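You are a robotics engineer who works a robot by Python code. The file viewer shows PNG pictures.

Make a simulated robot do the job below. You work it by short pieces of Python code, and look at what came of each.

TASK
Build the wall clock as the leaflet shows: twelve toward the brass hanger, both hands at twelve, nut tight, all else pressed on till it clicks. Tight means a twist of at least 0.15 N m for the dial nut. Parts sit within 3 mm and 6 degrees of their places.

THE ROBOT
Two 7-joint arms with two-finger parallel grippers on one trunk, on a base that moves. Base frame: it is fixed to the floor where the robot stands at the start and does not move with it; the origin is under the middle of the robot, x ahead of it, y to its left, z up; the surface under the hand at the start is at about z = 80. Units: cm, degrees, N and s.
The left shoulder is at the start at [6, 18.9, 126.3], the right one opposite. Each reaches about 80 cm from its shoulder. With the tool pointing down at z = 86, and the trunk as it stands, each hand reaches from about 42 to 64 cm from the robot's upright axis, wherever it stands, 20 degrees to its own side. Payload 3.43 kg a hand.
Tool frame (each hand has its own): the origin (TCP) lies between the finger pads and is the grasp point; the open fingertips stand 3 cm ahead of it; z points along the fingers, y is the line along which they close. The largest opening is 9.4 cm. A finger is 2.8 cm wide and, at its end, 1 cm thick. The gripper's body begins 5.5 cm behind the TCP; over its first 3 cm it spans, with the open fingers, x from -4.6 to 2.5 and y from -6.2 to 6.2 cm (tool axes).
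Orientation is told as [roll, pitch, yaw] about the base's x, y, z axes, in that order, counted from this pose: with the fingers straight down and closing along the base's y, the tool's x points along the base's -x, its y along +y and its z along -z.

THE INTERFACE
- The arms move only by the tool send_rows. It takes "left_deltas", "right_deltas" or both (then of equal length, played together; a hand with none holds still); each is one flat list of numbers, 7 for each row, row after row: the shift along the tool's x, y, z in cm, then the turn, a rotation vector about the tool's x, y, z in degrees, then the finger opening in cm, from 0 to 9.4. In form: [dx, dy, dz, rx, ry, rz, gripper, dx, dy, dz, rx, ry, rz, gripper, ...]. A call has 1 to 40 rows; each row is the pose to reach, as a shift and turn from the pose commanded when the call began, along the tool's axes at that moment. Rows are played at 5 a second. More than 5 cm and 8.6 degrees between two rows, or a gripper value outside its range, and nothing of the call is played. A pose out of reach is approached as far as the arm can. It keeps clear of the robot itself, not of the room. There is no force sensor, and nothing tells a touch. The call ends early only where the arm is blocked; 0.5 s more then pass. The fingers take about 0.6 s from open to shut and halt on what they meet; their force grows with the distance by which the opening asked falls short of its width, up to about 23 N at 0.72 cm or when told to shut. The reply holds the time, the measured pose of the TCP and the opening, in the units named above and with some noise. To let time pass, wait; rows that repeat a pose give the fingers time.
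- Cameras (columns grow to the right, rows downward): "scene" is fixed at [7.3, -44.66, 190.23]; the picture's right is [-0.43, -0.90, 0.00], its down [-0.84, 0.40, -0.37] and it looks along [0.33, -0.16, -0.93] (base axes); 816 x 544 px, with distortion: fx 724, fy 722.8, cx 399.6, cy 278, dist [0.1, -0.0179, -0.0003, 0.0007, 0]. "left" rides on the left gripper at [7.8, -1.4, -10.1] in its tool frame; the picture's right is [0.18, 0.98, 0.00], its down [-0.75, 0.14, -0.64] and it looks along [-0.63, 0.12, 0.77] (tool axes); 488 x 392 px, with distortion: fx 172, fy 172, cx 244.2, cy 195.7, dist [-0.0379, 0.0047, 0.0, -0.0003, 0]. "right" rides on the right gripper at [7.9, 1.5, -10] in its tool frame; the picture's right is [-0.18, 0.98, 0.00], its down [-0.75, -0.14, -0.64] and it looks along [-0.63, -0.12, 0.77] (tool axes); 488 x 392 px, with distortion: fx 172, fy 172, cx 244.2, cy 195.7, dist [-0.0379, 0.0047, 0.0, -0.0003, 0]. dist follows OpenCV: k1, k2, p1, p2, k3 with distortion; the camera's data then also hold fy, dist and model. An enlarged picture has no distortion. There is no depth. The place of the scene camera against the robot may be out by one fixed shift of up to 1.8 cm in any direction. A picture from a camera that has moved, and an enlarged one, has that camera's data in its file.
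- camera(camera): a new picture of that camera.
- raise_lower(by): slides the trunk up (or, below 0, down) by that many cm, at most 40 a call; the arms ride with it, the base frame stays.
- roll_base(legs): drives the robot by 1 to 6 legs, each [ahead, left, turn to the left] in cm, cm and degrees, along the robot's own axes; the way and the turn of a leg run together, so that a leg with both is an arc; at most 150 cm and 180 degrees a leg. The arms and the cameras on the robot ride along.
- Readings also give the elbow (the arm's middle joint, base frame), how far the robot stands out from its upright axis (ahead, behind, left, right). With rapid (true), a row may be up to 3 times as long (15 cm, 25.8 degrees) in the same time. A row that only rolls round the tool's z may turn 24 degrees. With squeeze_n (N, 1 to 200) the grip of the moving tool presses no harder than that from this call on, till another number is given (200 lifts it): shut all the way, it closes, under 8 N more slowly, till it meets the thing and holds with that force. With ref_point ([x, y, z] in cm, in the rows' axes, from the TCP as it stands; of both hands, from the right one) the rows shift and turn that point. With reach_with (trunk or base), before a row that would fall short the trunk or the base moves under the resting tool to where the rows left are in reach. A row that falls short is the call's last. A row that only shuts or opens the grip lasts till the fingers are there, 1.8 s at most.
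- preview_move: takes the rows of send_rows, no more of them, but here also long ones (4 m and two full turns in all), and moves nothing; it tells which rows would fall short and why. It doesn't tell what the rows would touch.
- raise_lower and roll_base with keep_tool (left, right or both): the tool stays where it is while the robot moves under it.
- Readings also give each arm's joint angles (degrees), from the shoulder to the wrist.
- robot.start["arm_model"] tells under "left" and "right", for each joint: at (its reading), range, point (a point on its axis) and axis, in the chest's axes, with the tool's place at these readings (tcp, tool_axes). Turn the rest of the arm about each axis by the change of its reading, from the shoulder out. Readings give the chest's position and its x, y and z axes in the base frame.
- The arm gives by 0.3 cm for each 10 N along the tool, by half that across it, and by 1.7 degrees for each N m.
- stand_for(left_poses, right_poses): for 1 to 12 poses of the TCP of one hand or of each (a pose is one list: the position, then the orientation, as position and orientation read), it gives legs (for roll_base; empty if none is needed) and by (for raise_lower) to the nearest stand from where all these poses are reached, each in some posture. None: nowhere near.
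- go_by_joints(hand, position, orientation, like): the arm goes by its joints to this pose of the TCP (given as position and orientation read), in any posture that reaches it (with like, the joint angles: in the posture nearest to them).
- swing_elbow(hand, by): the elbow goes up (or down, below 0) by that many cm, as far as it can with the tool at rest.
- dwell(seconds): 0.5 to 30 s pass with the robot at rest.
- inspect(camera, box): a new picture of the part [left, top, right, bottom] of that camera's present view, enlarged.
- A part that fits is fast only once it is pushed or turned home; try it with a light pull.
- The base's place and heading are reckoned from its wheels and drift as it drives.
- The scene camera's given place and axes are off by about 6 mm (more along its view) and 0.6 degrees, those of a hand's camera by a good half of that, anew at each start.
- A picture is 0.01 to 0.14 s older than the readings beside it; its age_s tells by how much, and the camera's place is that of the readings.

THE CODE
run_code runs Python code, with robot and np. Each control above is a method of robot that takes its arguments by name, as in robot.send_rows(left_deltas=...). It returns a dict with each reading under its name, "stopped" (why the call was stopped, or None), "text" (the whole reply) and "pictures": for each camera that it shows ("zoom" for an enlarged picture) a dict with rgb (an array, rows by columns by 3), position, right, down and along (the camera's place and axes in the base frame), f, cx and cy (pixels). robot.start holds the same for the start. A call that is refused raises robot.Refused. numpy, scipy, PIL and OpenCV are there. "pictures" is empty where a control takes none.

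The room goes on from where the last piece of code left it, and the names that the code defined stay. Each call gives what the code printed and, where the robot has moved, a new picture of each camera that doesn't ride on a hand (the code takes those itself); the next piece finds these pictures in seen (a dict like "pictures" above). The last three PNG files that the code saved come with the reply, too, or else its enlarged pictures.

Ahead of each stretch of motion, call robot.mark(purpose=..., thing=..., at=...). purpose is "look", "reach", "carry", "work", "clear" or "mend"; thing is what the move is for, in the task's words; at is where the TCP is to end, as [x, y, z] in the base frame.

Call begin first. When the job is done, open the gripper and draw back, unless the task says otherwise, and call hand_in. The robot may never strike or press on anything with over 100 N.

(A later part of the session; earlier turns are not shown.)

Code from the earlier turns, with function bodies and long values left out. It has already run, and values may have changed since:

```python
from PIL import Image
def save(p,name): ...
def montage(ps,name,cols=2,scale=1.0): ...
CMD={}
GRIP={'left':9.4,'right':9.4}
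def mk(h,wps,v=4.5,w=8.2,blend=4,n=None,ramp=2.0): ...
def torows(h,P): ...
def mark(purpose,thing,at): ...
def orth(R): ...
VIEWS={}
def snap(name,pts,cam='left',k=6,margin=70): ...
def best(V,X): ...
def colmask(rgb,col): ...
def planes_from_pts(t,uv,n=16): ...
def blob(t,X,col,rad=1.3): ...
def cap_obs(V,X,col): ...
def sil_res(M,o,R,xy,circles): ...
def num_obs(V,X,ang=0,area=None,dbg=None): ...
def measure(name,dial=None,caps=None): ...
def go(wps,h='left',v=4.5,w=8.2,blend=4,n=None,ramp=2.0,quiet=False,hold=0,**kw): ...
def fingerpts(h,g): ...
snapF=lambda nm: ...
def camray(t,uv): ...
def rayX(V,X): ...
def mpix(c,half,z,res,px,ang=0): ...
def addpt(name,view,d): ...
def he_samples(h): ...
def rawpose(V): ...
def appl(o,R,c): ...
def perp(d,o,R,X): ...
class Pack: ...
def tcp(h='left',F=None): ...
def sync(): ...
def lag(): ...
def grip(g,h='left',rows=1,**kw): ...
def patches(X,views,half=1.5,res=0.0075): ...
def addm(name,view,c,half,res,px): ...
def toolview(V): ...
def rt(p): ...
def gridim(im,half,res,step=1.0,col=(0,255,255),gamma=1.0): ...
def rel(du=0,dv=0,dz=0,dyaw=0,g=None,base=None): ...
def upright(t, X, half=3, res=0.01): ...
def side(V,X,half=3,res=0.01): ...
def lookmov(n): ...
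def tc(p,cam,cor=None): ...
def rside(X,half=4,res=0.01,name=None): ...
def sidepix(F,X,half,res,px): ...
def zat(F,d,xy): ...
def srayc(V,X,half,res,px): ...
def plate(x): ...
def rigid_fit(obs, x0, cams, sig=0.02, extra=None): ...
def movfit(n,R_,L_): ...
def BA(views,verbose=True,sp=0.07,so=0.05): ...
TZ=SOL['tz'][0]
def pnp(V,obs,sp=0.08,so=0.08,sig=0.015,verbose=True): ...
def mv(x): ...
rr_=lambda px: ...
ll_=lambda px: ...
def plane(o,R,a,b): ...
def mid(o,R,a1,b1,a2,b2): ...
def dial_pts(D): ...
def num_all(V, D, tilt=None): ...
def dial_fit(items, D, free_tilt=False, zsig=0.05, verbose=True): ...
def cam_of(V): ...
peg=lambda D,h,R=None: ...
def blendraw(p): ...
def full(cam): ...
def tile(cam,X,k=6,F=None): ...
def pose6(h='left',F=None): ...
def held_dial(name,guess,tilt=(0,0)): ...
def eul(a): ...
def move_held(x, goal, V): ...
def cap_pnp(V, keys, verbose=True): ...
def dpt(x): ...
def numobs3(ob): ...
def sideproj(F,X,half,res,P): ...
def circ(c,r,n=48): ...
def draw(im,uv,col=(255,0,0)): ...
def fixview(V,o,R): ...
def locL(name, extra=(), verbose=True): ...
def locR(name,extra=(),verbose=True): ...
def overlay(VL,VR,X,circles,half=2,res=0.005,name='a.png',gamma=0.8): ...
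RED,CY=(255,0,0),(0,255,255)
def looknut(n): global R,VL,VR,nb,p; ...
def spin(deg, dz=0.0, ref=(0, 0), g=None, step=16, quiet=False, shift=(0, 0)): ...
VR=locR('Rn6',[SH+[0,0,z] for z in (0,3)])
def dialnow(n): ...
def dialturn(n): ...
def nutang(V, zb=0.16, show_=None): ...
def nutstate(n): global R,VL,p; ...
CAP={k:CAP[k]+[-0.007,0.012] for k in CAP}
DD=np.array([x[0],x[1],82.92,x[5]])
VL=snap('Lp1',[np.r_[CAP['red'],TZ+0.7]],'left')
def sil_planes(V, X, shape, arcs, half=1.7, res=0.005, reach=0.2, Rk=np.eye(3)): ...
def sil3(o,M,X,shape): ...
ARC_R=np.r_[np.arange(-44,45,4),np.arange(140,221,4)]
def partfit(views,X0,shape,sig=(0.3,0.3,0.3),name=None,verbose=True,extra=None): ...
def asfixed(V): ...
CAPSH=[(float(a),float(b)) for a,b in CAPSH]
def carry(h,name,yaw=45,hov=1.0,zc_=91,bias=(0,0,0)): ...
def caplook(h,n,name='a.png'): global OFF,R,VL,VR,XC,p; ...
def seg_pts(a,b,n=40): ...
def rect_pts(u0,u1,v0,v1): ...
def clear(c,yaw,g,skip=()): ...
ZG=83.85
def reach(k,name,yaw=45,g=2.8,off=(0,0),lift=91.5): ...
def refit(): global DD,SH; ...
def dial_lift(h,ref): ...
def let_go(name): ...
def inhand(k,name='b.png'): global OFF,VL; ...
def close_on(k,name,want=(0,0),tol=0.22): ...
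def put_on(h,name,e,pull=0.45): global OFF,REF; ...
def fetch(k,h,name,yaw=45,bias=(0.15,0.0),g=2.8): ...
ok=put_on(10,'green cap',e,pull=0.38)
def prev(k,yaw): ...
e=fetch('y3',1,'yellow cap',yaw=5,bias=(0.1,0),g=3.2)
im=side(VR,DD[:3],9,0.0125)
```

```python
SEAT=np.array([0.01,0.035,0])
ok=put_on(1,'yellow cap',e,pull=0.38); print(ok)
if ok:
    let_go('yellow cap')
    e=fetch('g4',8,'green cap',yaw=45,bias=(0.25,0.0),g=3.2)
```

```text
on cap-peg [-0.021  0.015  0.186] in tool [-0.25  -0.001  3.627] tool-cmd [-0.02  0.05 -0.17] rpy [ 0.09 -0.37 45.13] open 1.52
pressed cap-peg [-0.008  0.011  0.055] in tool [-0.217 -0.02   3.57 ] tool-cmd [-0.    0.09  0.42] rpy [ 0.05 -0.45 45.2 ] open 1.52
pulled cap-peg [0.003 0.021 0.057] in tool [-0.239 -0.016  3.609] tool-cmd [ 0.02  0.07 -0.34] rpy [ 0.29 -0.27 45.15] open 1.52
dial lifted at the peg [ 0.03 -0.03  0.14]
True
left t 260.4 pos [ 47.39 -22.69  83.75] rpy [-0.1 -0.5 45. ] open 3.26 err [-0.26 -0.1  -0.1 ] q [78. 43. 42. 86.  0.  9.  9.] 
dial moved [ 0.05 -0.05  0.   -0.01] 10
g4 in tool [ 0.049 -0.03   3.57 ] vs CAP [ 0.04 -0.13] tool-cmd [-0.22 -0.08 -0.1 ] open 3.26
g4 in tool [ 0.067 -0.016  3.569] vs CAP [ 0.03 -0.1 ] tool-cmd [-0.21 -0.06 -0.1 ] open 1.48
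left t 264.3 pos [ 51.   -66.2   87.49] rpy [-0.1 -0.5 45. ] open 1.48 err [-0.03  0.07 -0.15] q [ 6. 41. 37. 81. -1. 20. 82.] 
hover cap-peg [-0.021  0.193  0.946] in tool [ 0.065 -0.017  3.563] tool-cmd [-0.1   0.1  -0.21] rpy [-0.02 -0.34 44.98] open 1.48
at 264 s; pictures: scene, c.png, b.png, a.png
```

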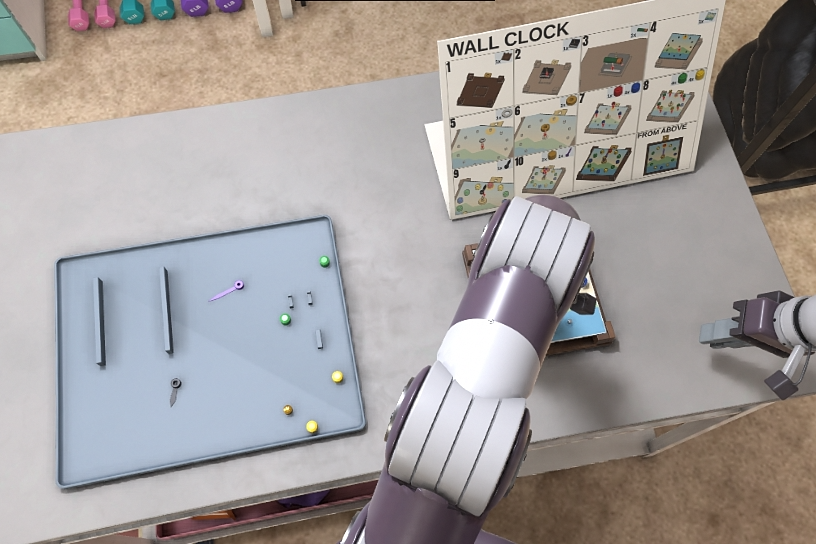

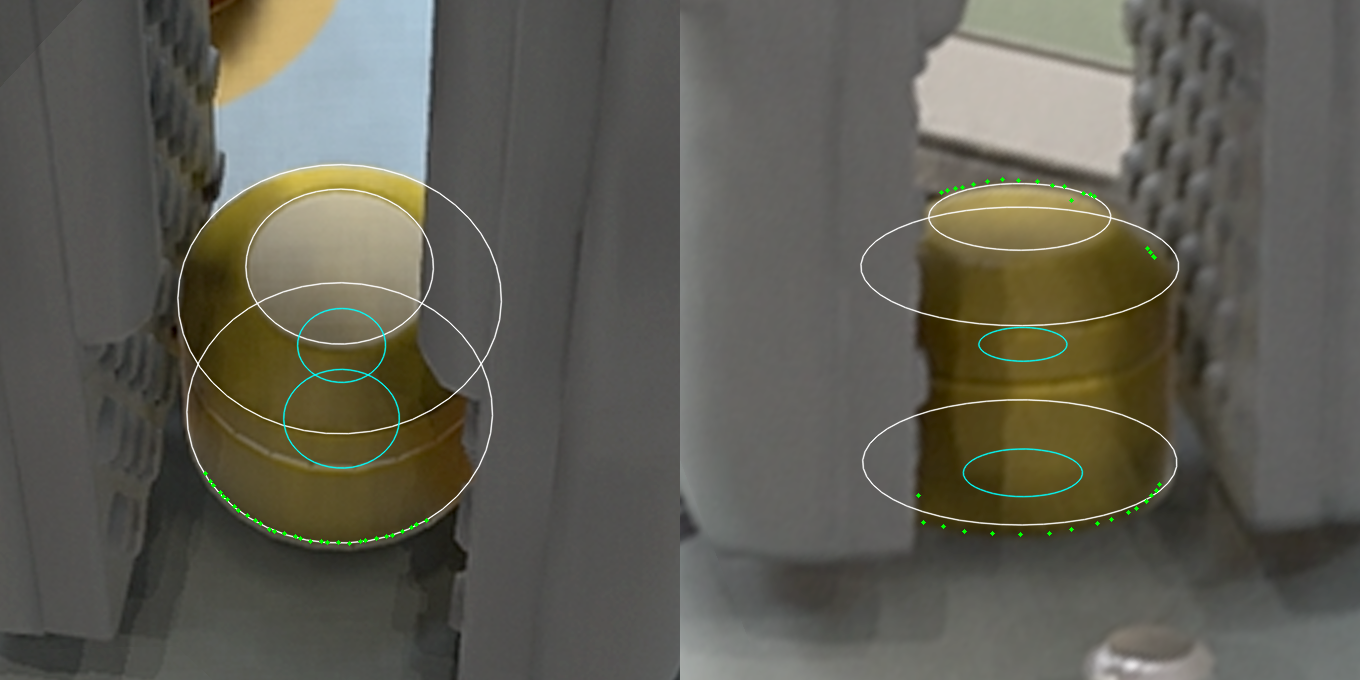

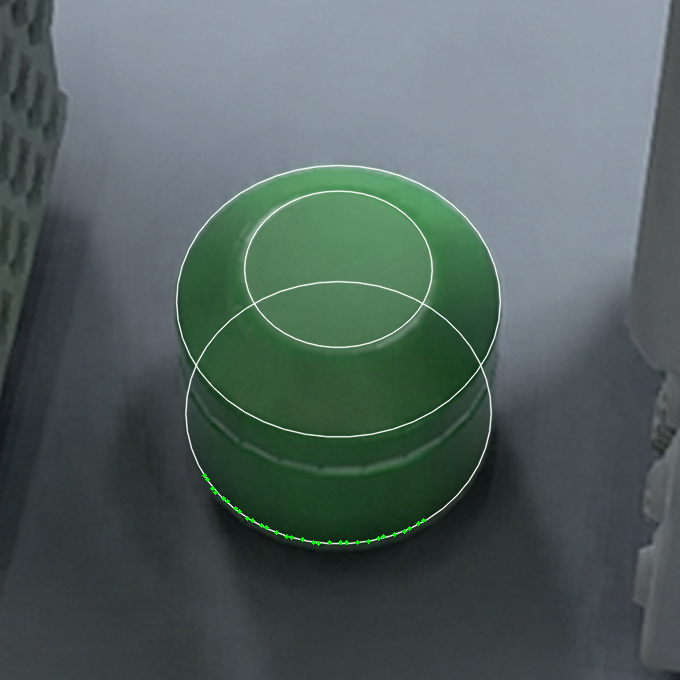

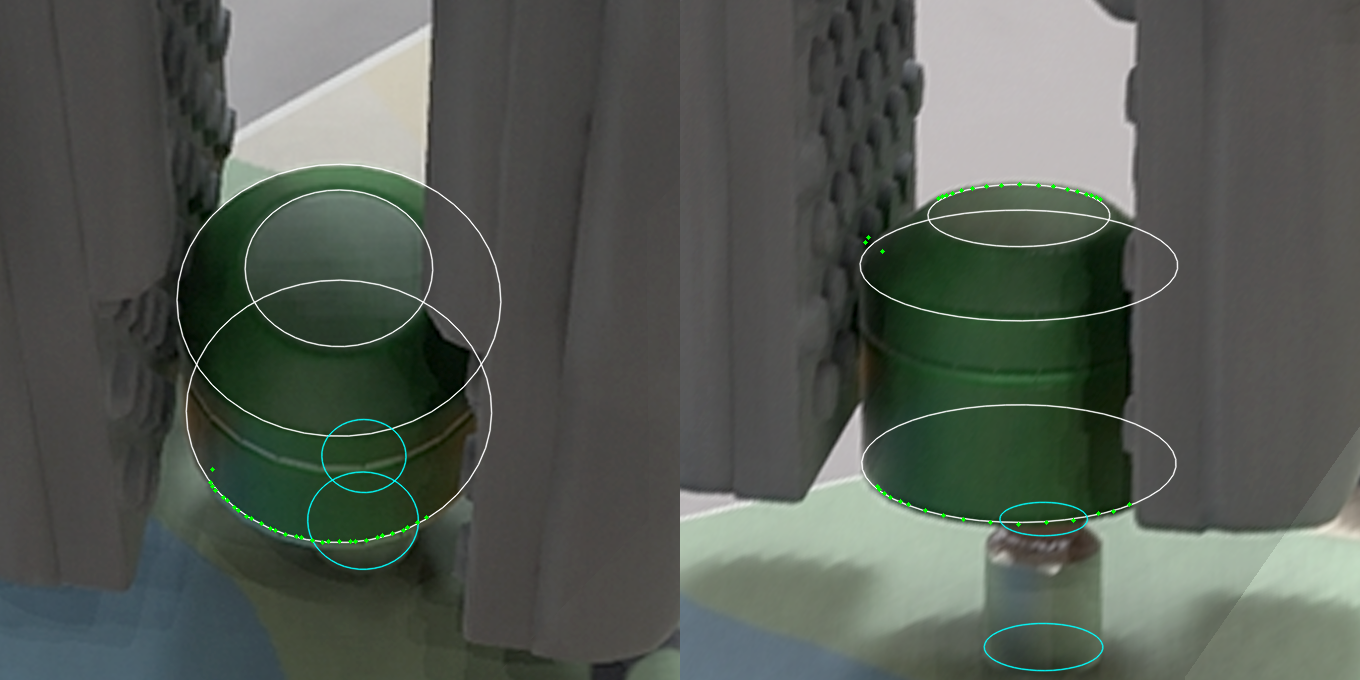

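```python
ok=put_on(8,'green cap',e,pull=0.38); print(ok)
if ok:
    let_go('green cap')
    e=fetch('g2',2,'green cap',yaw=-30,bias=(0.1,0.0),g=2.7)
```

```text
on cap-peg [ 0.051 -0.019  0.237] in tool [ 0.059 -0.021  3.573] tool-cmd [-0.07  0.04 -0.11] rpy [ 0.04 -0.39 44.99] open 1.48
pressed cap-peg [0.013 0.009 0.012] in tool [ 0.054 -0.023  3.582] tool-cmd [-0.11  0.06  0.45] rpy [ 0.1  -0.42 44.97] open 1.48
pulled cap-peg [0.02  0.031 0.01 ] in tool [ 0.027 -0.019  3.633] tool-cmd [-0.11  0.06 -0.33] rpy [ 0.07 -0.37 45.05] open 1.48
dial lifted at the peg [ 0.02 -0.02  0.16]
True
left t 272.2 pos [ 58.07 -33.17  83.88] rpy [  0.1  -0.3 -29.5] open 2.7 err [-0.09 -0.18  0.03] q [ 57.  49.  36.  76.   1.  19. -44.] 
dial moved [ 0.01 -0.03  0.    0.01] 10
g2 in tool [0.065 0.009 3.681] vs CAP [-0.02 -0.1 ] tool-cmd [-0.09 -0.14  0.01] open 2.7
g2 in tool [ 0.042 -0.024  3.665] vs CAP [ 0.01 -0.11] tool-cmd [-0.06 -0.11 -0.  ] open 1.51
left t 276.7 pos [ 57.54 -78.4   87.57] rpy [-0.1 -0.3 45.3] open 1.51 err [ 0.01 -0.16 -0.16] q [ 0. 66. 19. 51. -0. 44. 88.] 
hover cap-peg [0.107 0.051 0.896] in tool [ 0.006 -0.009  3.709] tool-cmd [ 0.02 -0.07 -0.21] rpy [-0.11 -0.25 45.26] open 1.51
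at 277 s; pictures: scene, c.png, b.png, a.png
```

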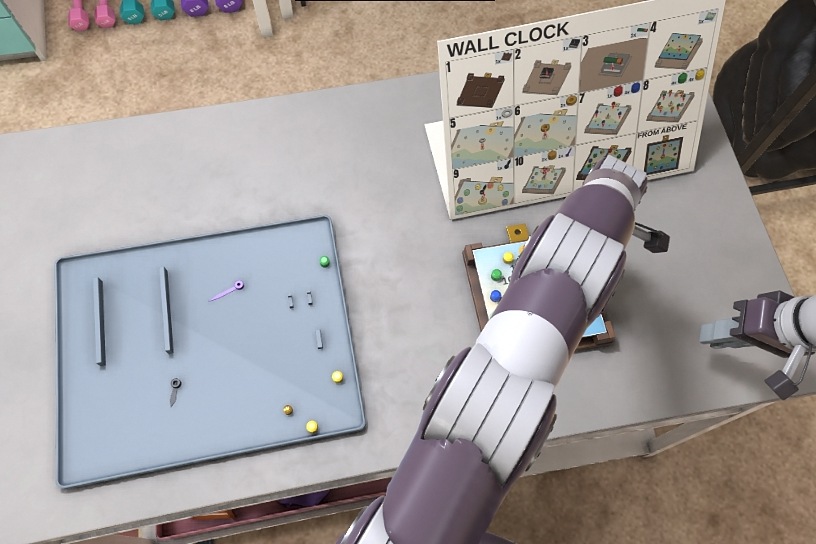

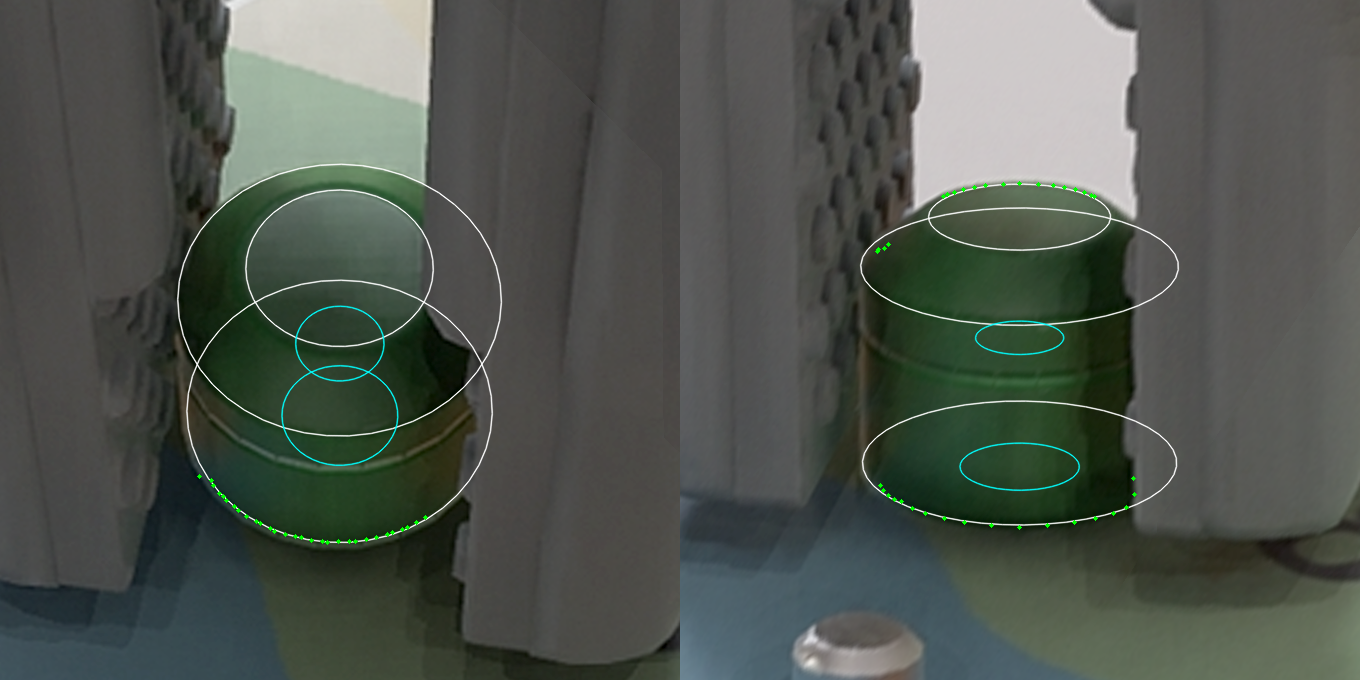

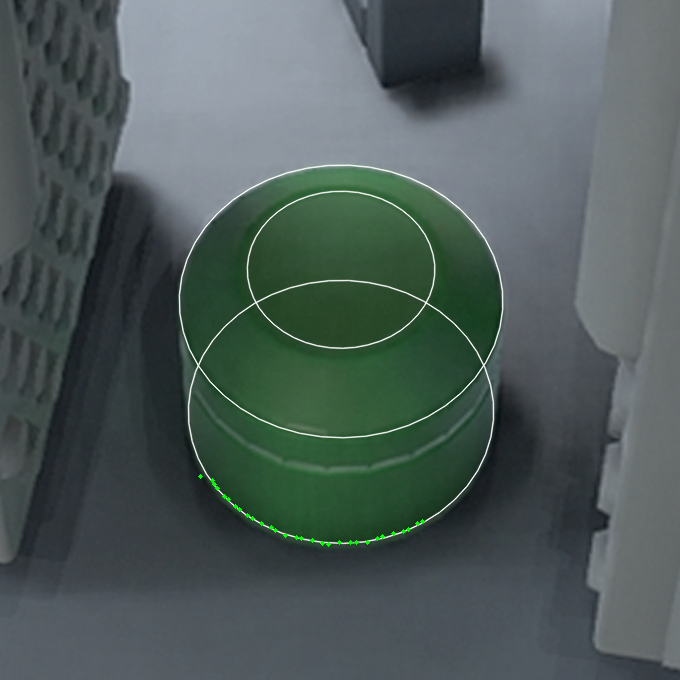

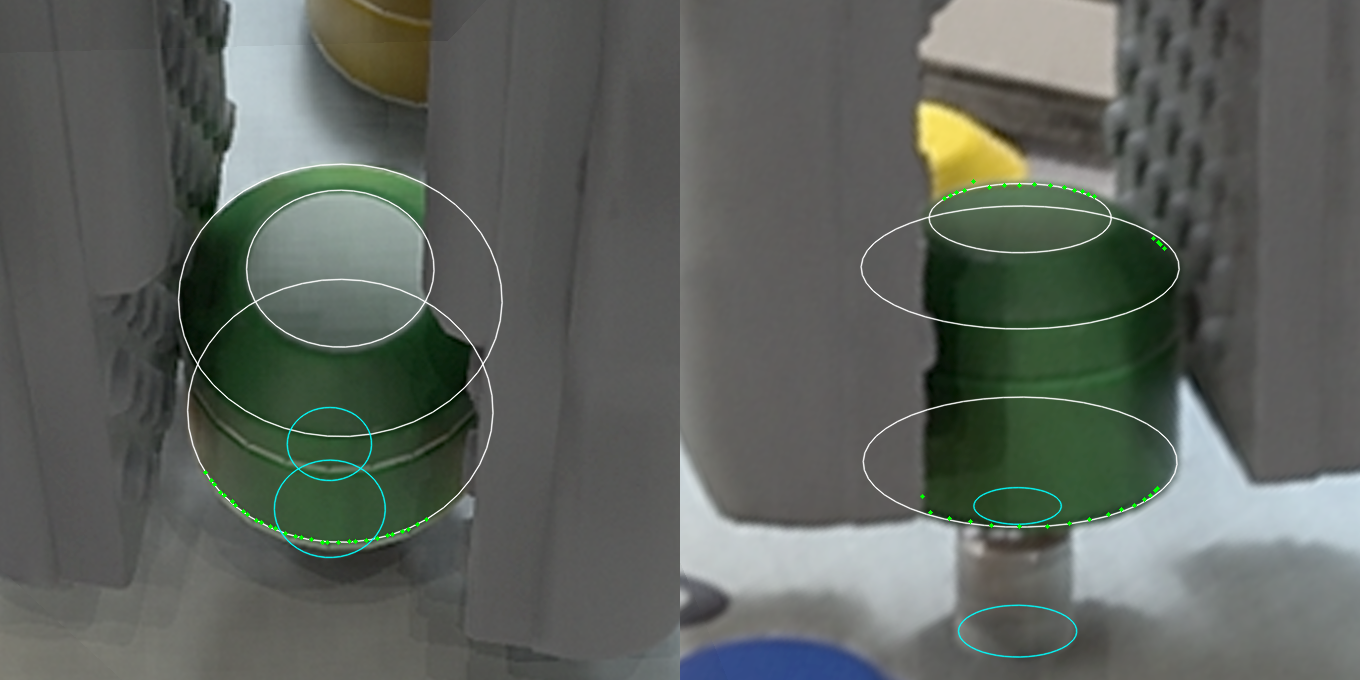

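```python
ok=put_on(2,'green cap',e,pull=0.38); print(ok)
if ok:
    let_go('green cap')
    reach('y2','yellow cap',89,3.2,off=(0.15,0.1)); refit(); inhand('y2','b.png')
    VT=snap('Ltop',[np.array([44,-31.4,TZ+0.5]),np.r_[CAP['y4'],TZ]],'left')
```

```text
on cap-peg [0.035 0.081 0.188] in tool [-0.017  0.001  3.747] tool-cmd [ 0.03 -0.05 -0.13] rpy [-0.1  -0.25 45.22] open 1.51
pressed cap-peg [ 0.035  0.054 -0.014] in tool [-0.031  0.007  3.774] tool-cmd [ 0.02 -0.08  0.47] rpy [-0.27 -0.21 45.14] open 1.51
pulled cap-peg [ 0.062  0.055 -0.006] in tool [-0.061  0.009  3.842] tool-cmd [ 0.02 -0.13 -0.3 ] rpy [ 0.05 -0.56 45.1 ] open 1.51
dial lifted at the peg [-0.01  0.05  0.27]
True
left t 284.2 pos [ 47.22 -39.34  83.84] rpy [-0.3  0.  89.3] open 3.18 err [-0.25 -0.01 -0.01] q [50. 36. 50. 96. -3. -1. 85.] 
dial moved [0.01 0.05 0.   0.11] 10
y2 in tool [ 0.171 -0.088  3.661] vs CAP [ 0.05 -0.04] tool-cmd [-0.21  0.03 -0.01] open 3.18
at 284 s; pictures: scene, c.png, b.png
```

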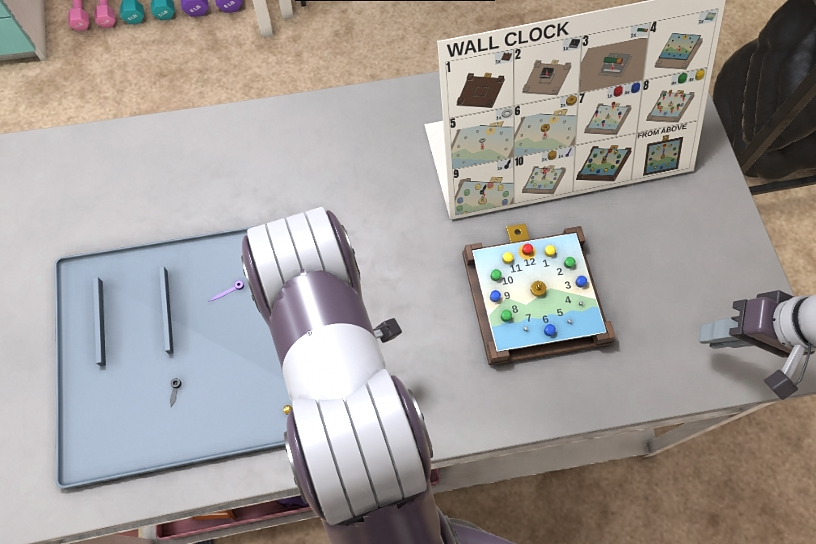

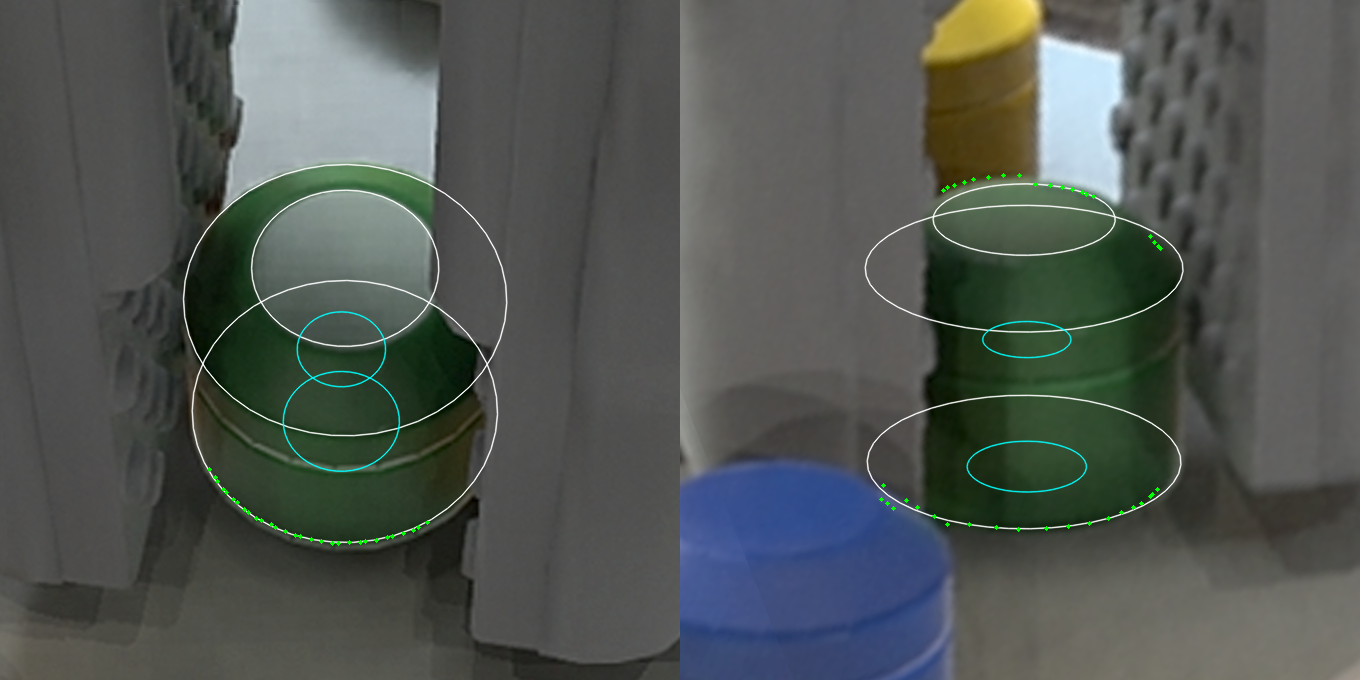

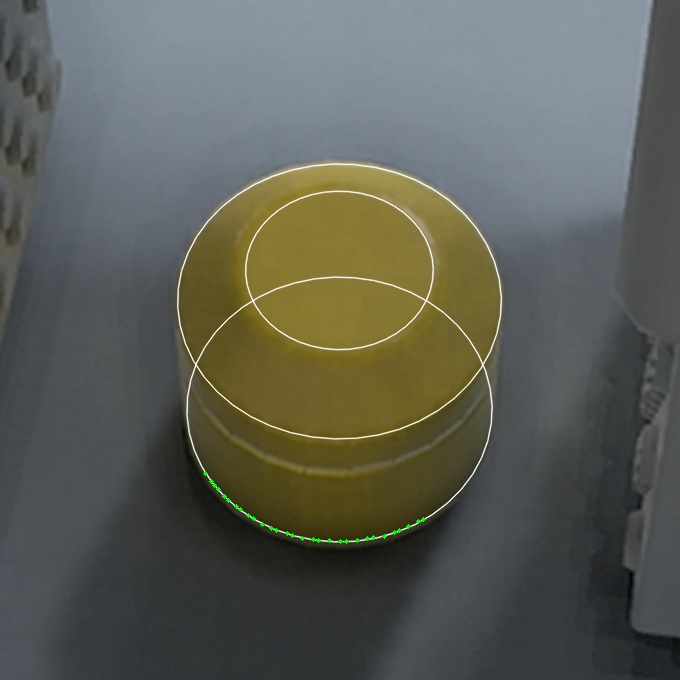

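```python
montage([side(asfixed(VT),np.array([44,-31.4,TZ+0.5]),2,0.006),side(asfixed(VT),np.r_[CAP['y4'],TZ+0.5],3,0.009)],'c.png')
close_on('y2','yellow cap')
carry(7,'yellow cap',hov=1.2,bias=np.array([0.06,0.0,0]))
e=caplook(7,'hover')
```

```text
y2 in tool [ 0.236 -0.02   3.542] vs CAP [ 0.01 -0.1 ] tool-cmd [-0.17  0.04 -0.13] open 1.49
left t 288.1 pos [ 48.31 -68.72  87.77] rpy [-0.1 -0.2 45.4] open 1.49 err [-0.29 -0.08  0.11] q [ 2. 38. 42. 79. -1. 20. 87.] 
hover cap-peg [-0.157  0.027  1.039] in tool [ 0.228 -0.023  3.567] tool-cmd [-0.23  0.01 -0.14] rpy [ 0.04 -0.19 45.4 ] open 1.49
at 288 s; pictures: scene, c.png, a.png
```

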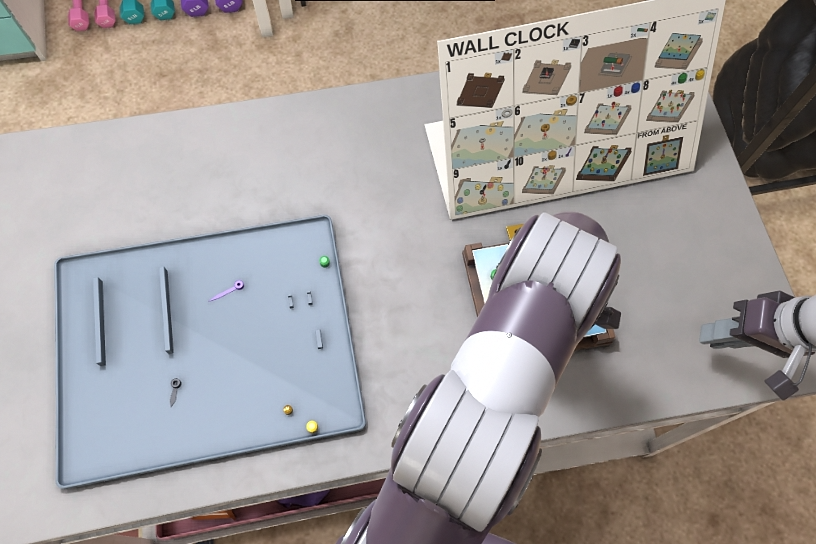

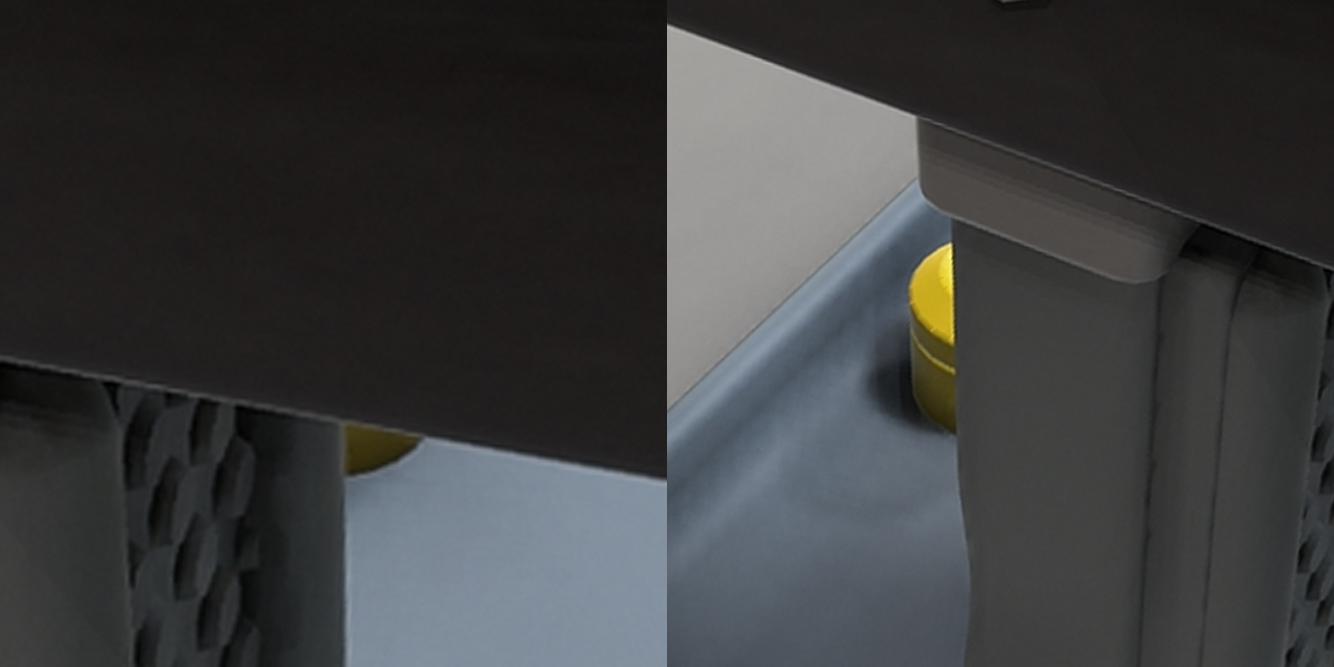

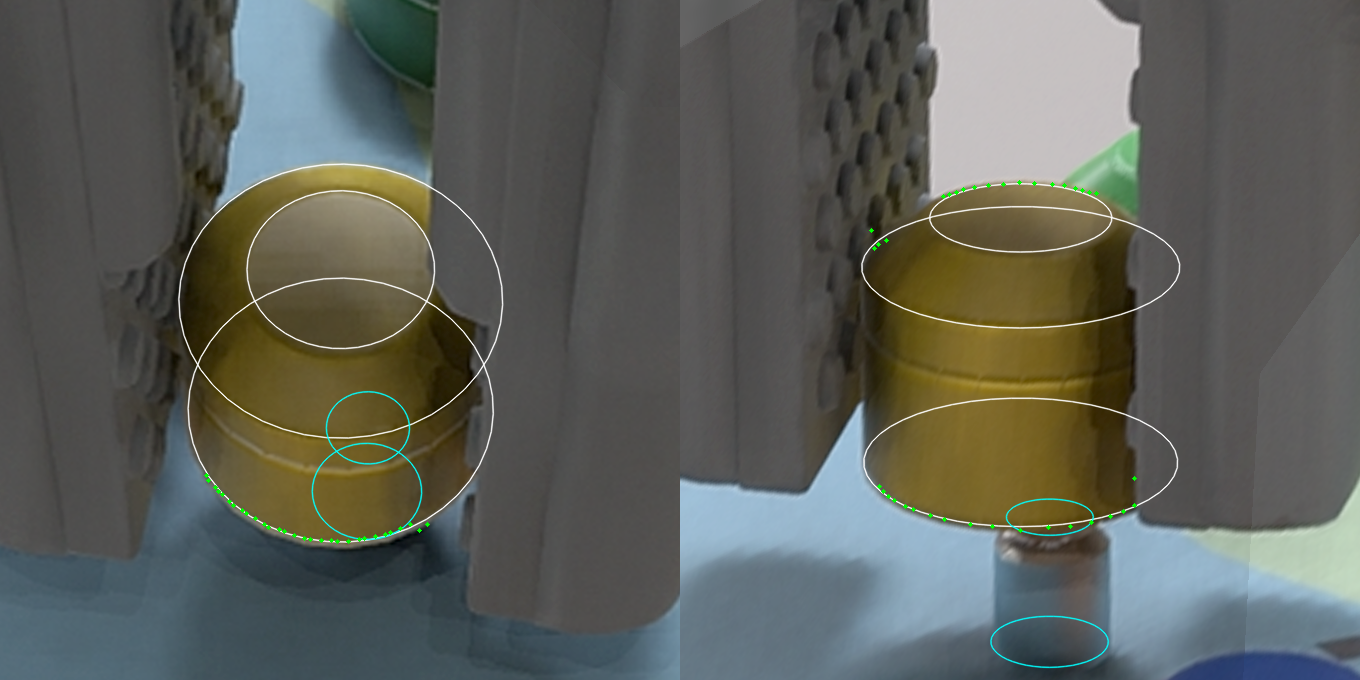

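```python
ok=put_on(7,'yellow cap',e,pull=0.4); print(ok)
if ok:
    let_go('yellow cap')
    reach('g1','green cap',89,2.9,off=(0.15,0.35)); refit(); inhand('g1','b.png')
    Image.fromarray(side(asfixed(VL),np.r_[CAP['g1'],TZ+0.5],3.2,0.008)).save('a.png')
```

```text
on cap-peg [ 0.048 -0.042  0.287] in tool [ 0.234 -0.019  3.548] tool-cmd [-0.19 -0.06 -0.09] rpy [ 0.04 -0.2  45.48] open 1.49
pressed cap-peg [0.023 0.016 0.02 ] in tool [ 0.22  -0.001  3.577] tool-cmd [-0.21 -0.03  0.45] rpy [ 0.1  -0.14 45.36] open 1.49
pulled cap-peg [-0.     0.063  0.052] in tool [ 0.163 -0.     3.696] tool-cmd [-0.29 -0.03 -0.25] rpy [-0.1  -0.52 45.36] open 1.49
dial lifted at the peg [ 0.06 -0.01  0.24]
True
left t 295.5 pos [ 66.47 -40.26  83.9 ] rpy [-0.4 -0.  89.1] open 2.92 err [-0.25 -0.03  0.05] q [46. 60. 29. 57.  0. 33. 86.] 
dial moved [ 0.03 -0.06  0.   -0.07] 10
g1 in tool [ 0.5   -0.109  3.723] vs CAP [ 0.07 -0.1 ] tool-cmd [-0.21  0.05  0.05] open 2.92
at 296 s; pictures: scene, c.png, b.png, a.png
```

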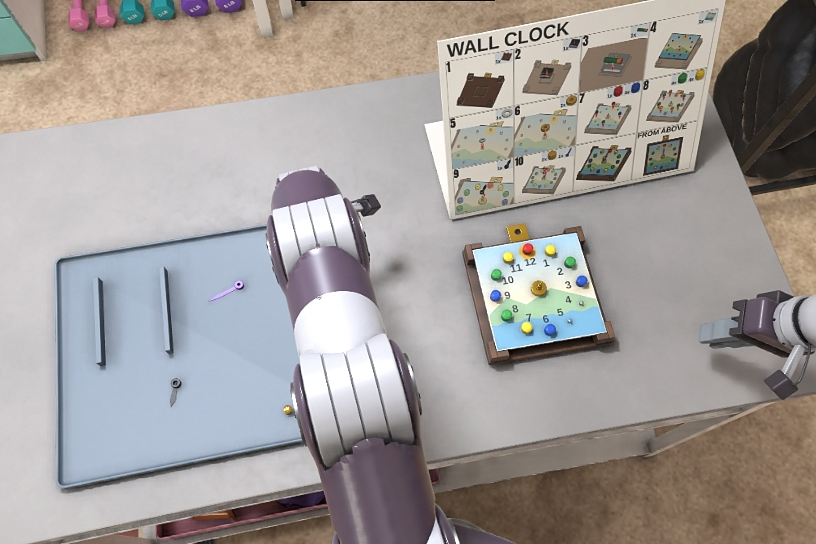

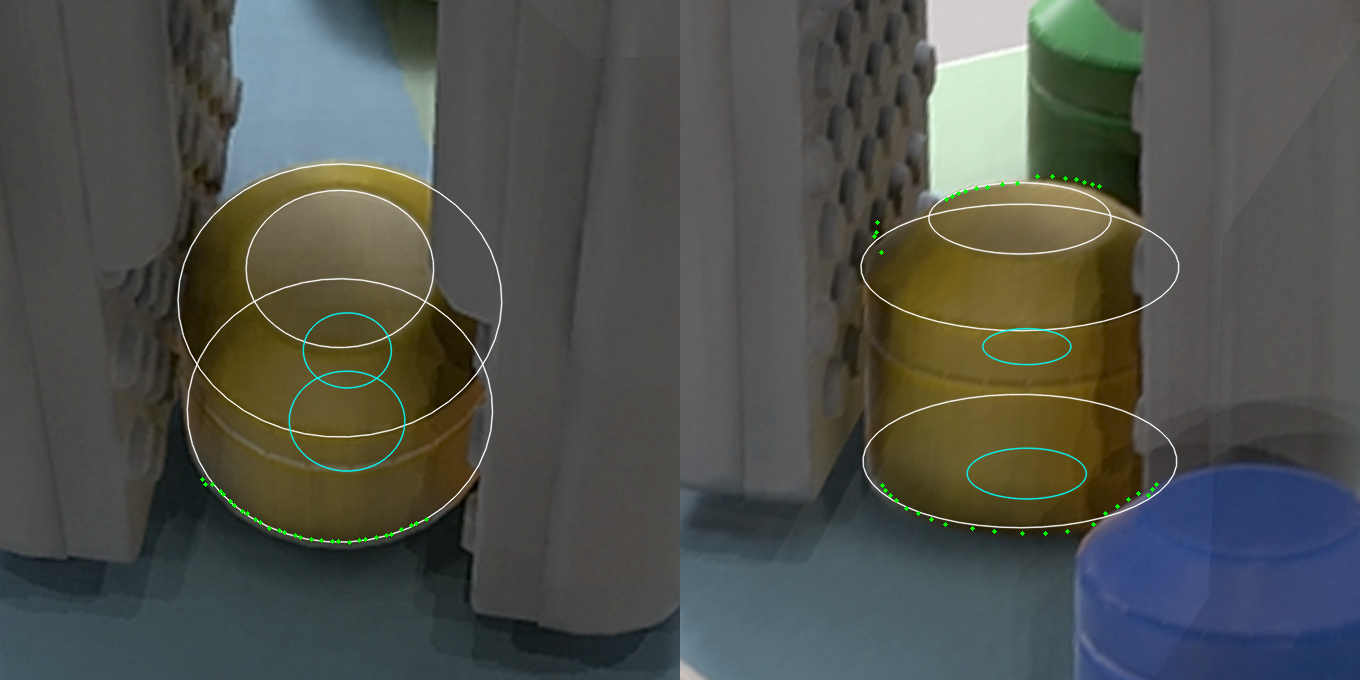

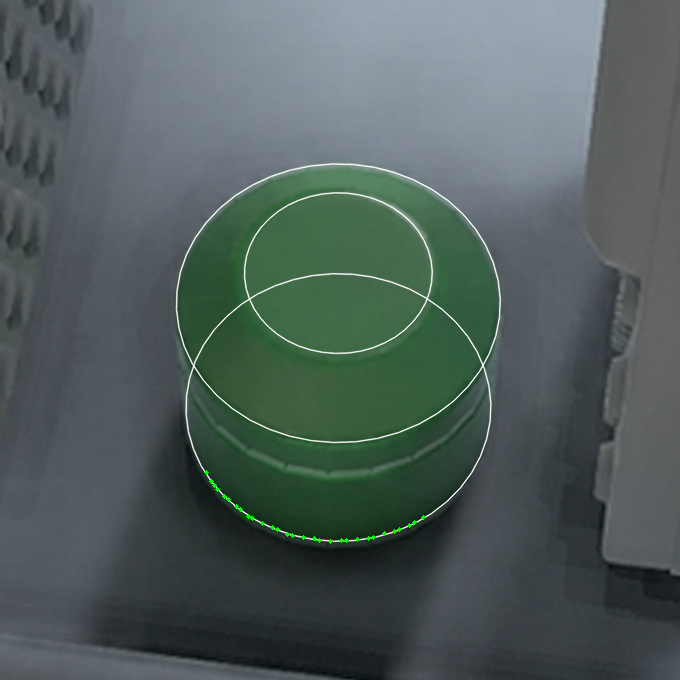

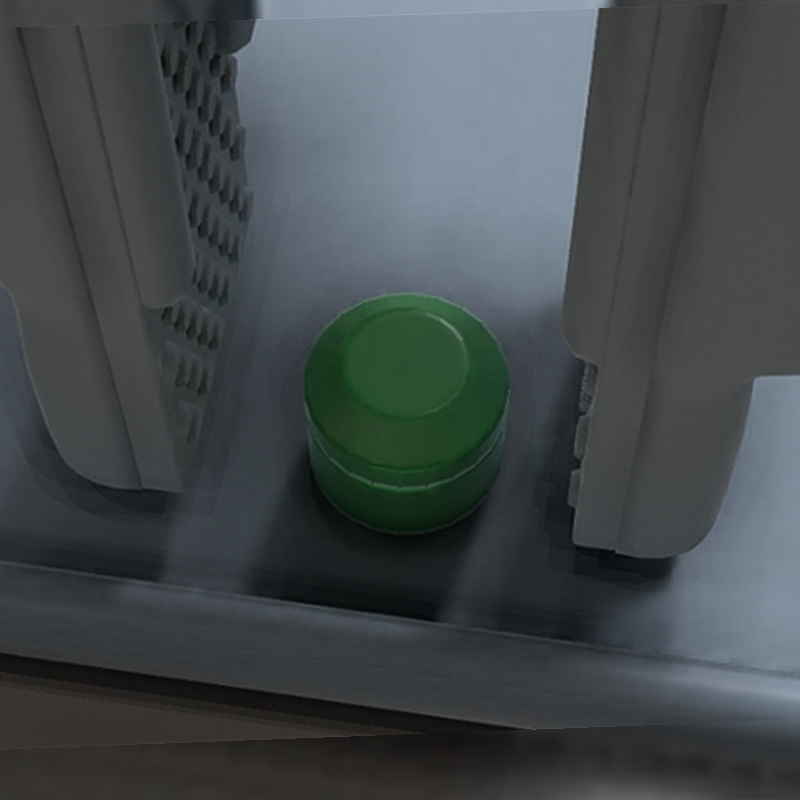

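```python
def let_go(name,g=2.05):
    mark('clear',name,rel(0,0,-0.17))
    go([rel(0,0,-0.17)],n=1,quiet=True); grip(g,quiet=True)
close_on('g1','green cap',want=(0.5,0))
carry(4,'green cap',hov=1.2,bias=np.array([0.03,0.06,0]))
e=caplook(4,'hover')
```

```text
g1 in tool [ 0.479 -0.015  3.68 ] vs CAP [-0.05 -0.1 ] tool-cmd [-0.22  0.03  0.01] open 1.53
left t 299.1 pos [ 50.93 -77.88  87.78] rpy [ 0.  -0.2 45.4] open 1.53 err [-0.13 -0.08 -0.02] q [-5. 53. 30. 62. -0. 34. 93.] 
hover cap-peg [-0.053  0.057  1.013] in tool [0.402 0.021 3.846] tool-cmd [-0.13 -0.08 -0.02] rpy [-0.1  -0.16 45.34] open 1.53
at 299 s; pictures: scene, a.png
```

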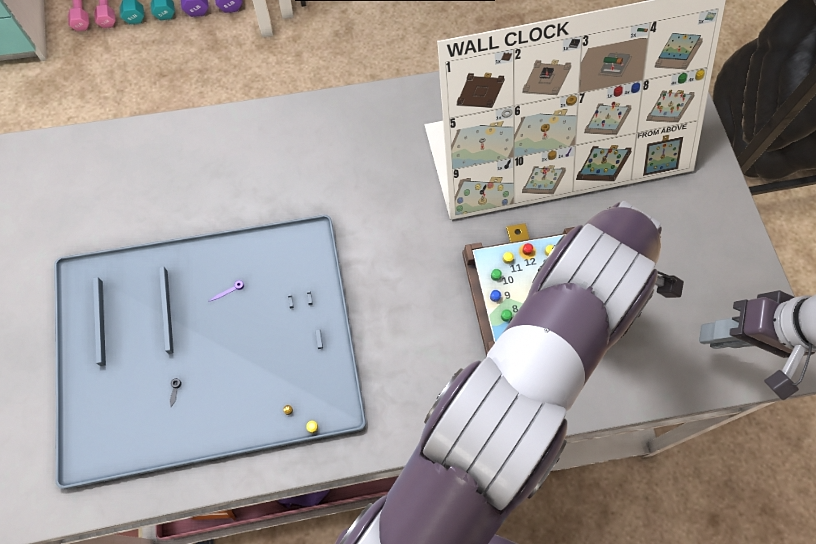

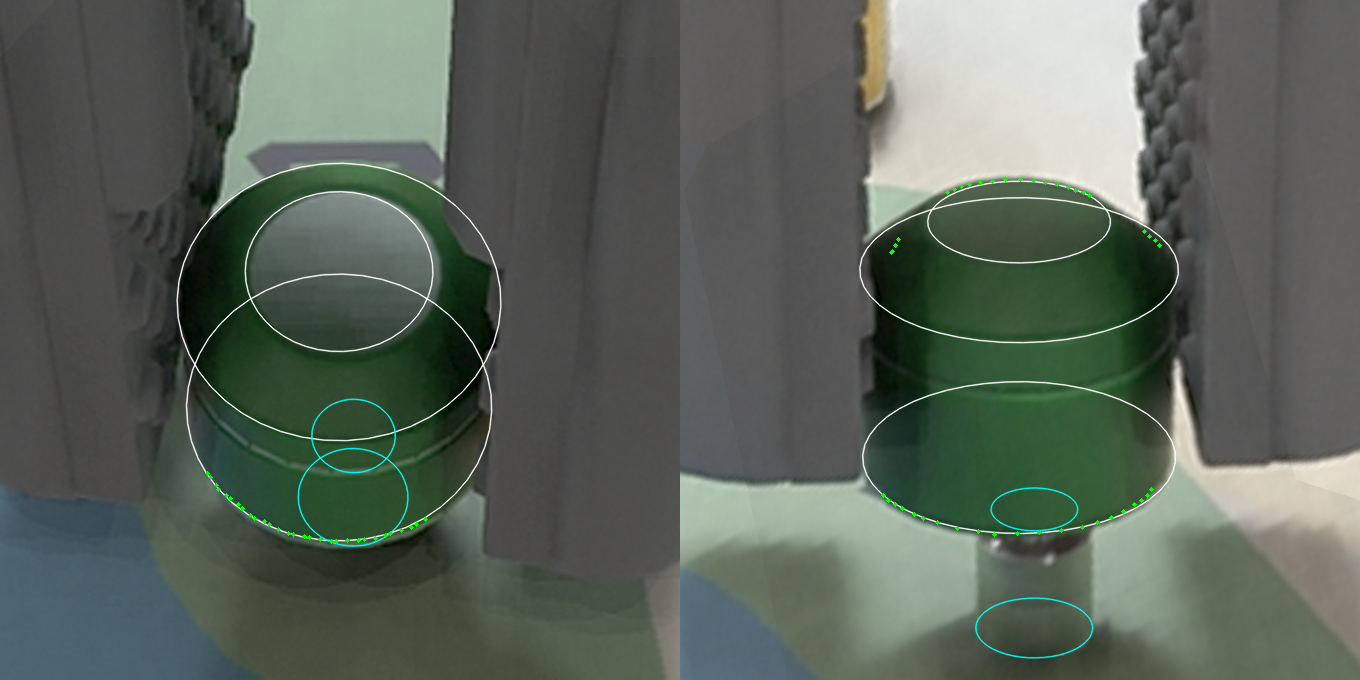

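```python
ok=put_on(4,'green cap',e,pull=0.33); print(ok)
if ok:
    let_go('green cap')
    T=np.r_[CAP['y4']+[0.62,0.05],85.3]; c=CMD['left']
    mark('reach','yellow cap',np.r_[T[:2],ZG])
    go([np.r_[c[:2],91.5,0,0,c[5],GRIP['left']],np.r_[T[:2],89.5,0,0,-1,3.0],np.r_[T,0,0,-1,3.0]],blend=[2.0,3.0],hold=1)
    refit(); inhand('y4','b.png')
    VT=snap('Ltop',[np.array([44,-31.4,TZ+0.5]),np.r_[CAP['y4'],TZ],np.r_[CAP['y4']-[2,0],TZ]],'left')
    montage([side(asfixed(VT),np.array([44,-31.4,TZ+0.5]),2,0.006),side(asfixed(VT),np.r_[CAP['y4'],TZ+0.5],3.3,0.01)],'a.png')
```

```text
on cap-peg [0.133 0.112 0.296] in tool [0.344 0.037 3.961] tool-cmd [-0.03 -0.06  0.05] rpy [-0.13 -0.15 45.35] open 1.53
pressed cap-peg [-0.078 -0.026  0.076] in tool [ 0.487 -0.033  3.678] tool-cmd [-0.2  -0.04  0.33] rpy [-0.19 -0.16 45.35] open 1.53
Traceback (most recent call last):
  File "code128", line 1, in <module>
    ok=put_on(4,'green cap',e,pull=0.33); print(ok)
  File "code116", line 15, in put_on
    assert e1[2]<0.06, 'not home'
           ^^^^^^^^^^
AssertionError: not home
at 301 s; pictures: scene, 2536_zoom.png, 2537_zoom.png, 2538_zoom.png
```

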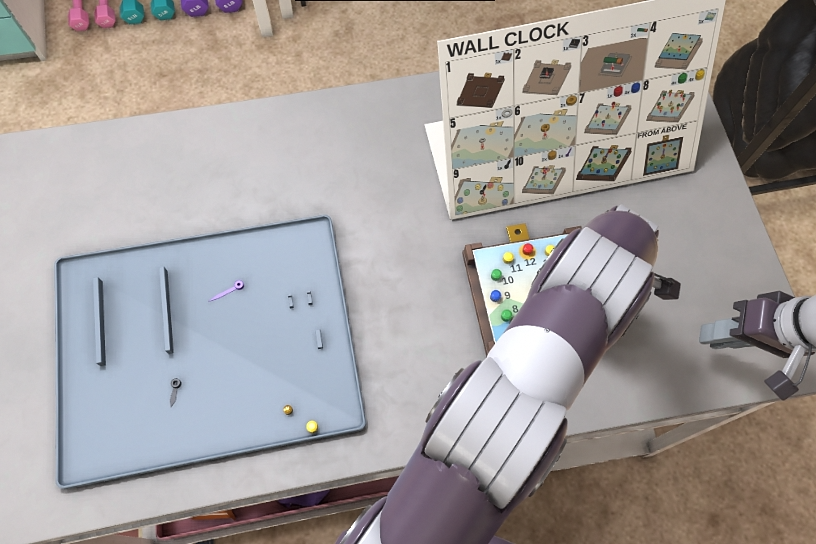

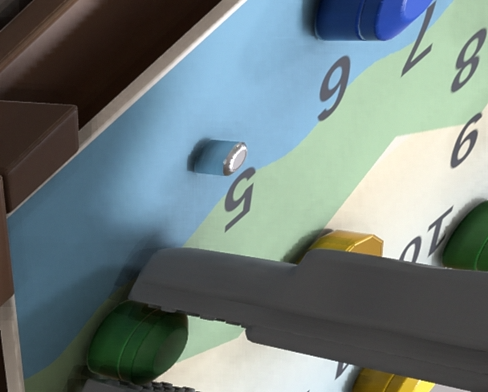

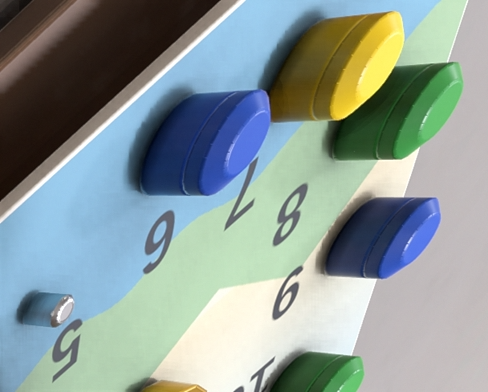

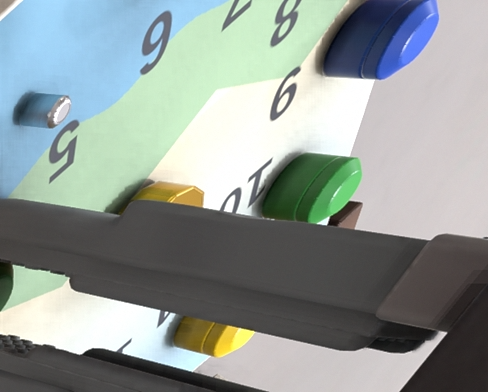

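```python
e=caplook(4,'pressed','a.png')
for nm in ('Rcpressed','Lcpressed','Lcon','Lchover'):
    V=VIEWS[nm]; ob=num_all(V,DD); print(nm,list(ob)); pnp(V,numobs3(ob),0.15,0.1,0.005)
save(VIEWS['Lcpressed']['F'],'b.png')
X,_=partfit([(VR,ARC_R)],peg(DD,4),CAPSH,(0.02,0.02,0.3)); print(X-peg(DD,4))
```

```text
pressed cap-peg [-0.077 -0.028  0.077] in tool [ 0.488 -0.035  3.677] tool-cmd [-0.2  -0.04  0.33] rpy [-0.19 -0.16 45.35] open 1.53
Rcpressed [9]
 pnp shift [ 0.034 -0.024  0.008] turn [-0.009 -0.003  0.008] rms 0.0 n 1
Lcpressed []
 pnp shift [0. 0. 0.] turn [0. 0. 0.] rms nan n 0
Lcon []
 pnp shift [0. 0. 0.] turn [0. 0. 0.] rms nan n 0
Lchover []
 pnp shift [0. 0. 0.] turn [0. 0. 0.] rms nan n 0
 fit [ 50.704 -78.211  82.954] med 0.008 n [44]
[ 0.005 -0.001  0.034]
at 301 s; pictures: a.png, b.png
```

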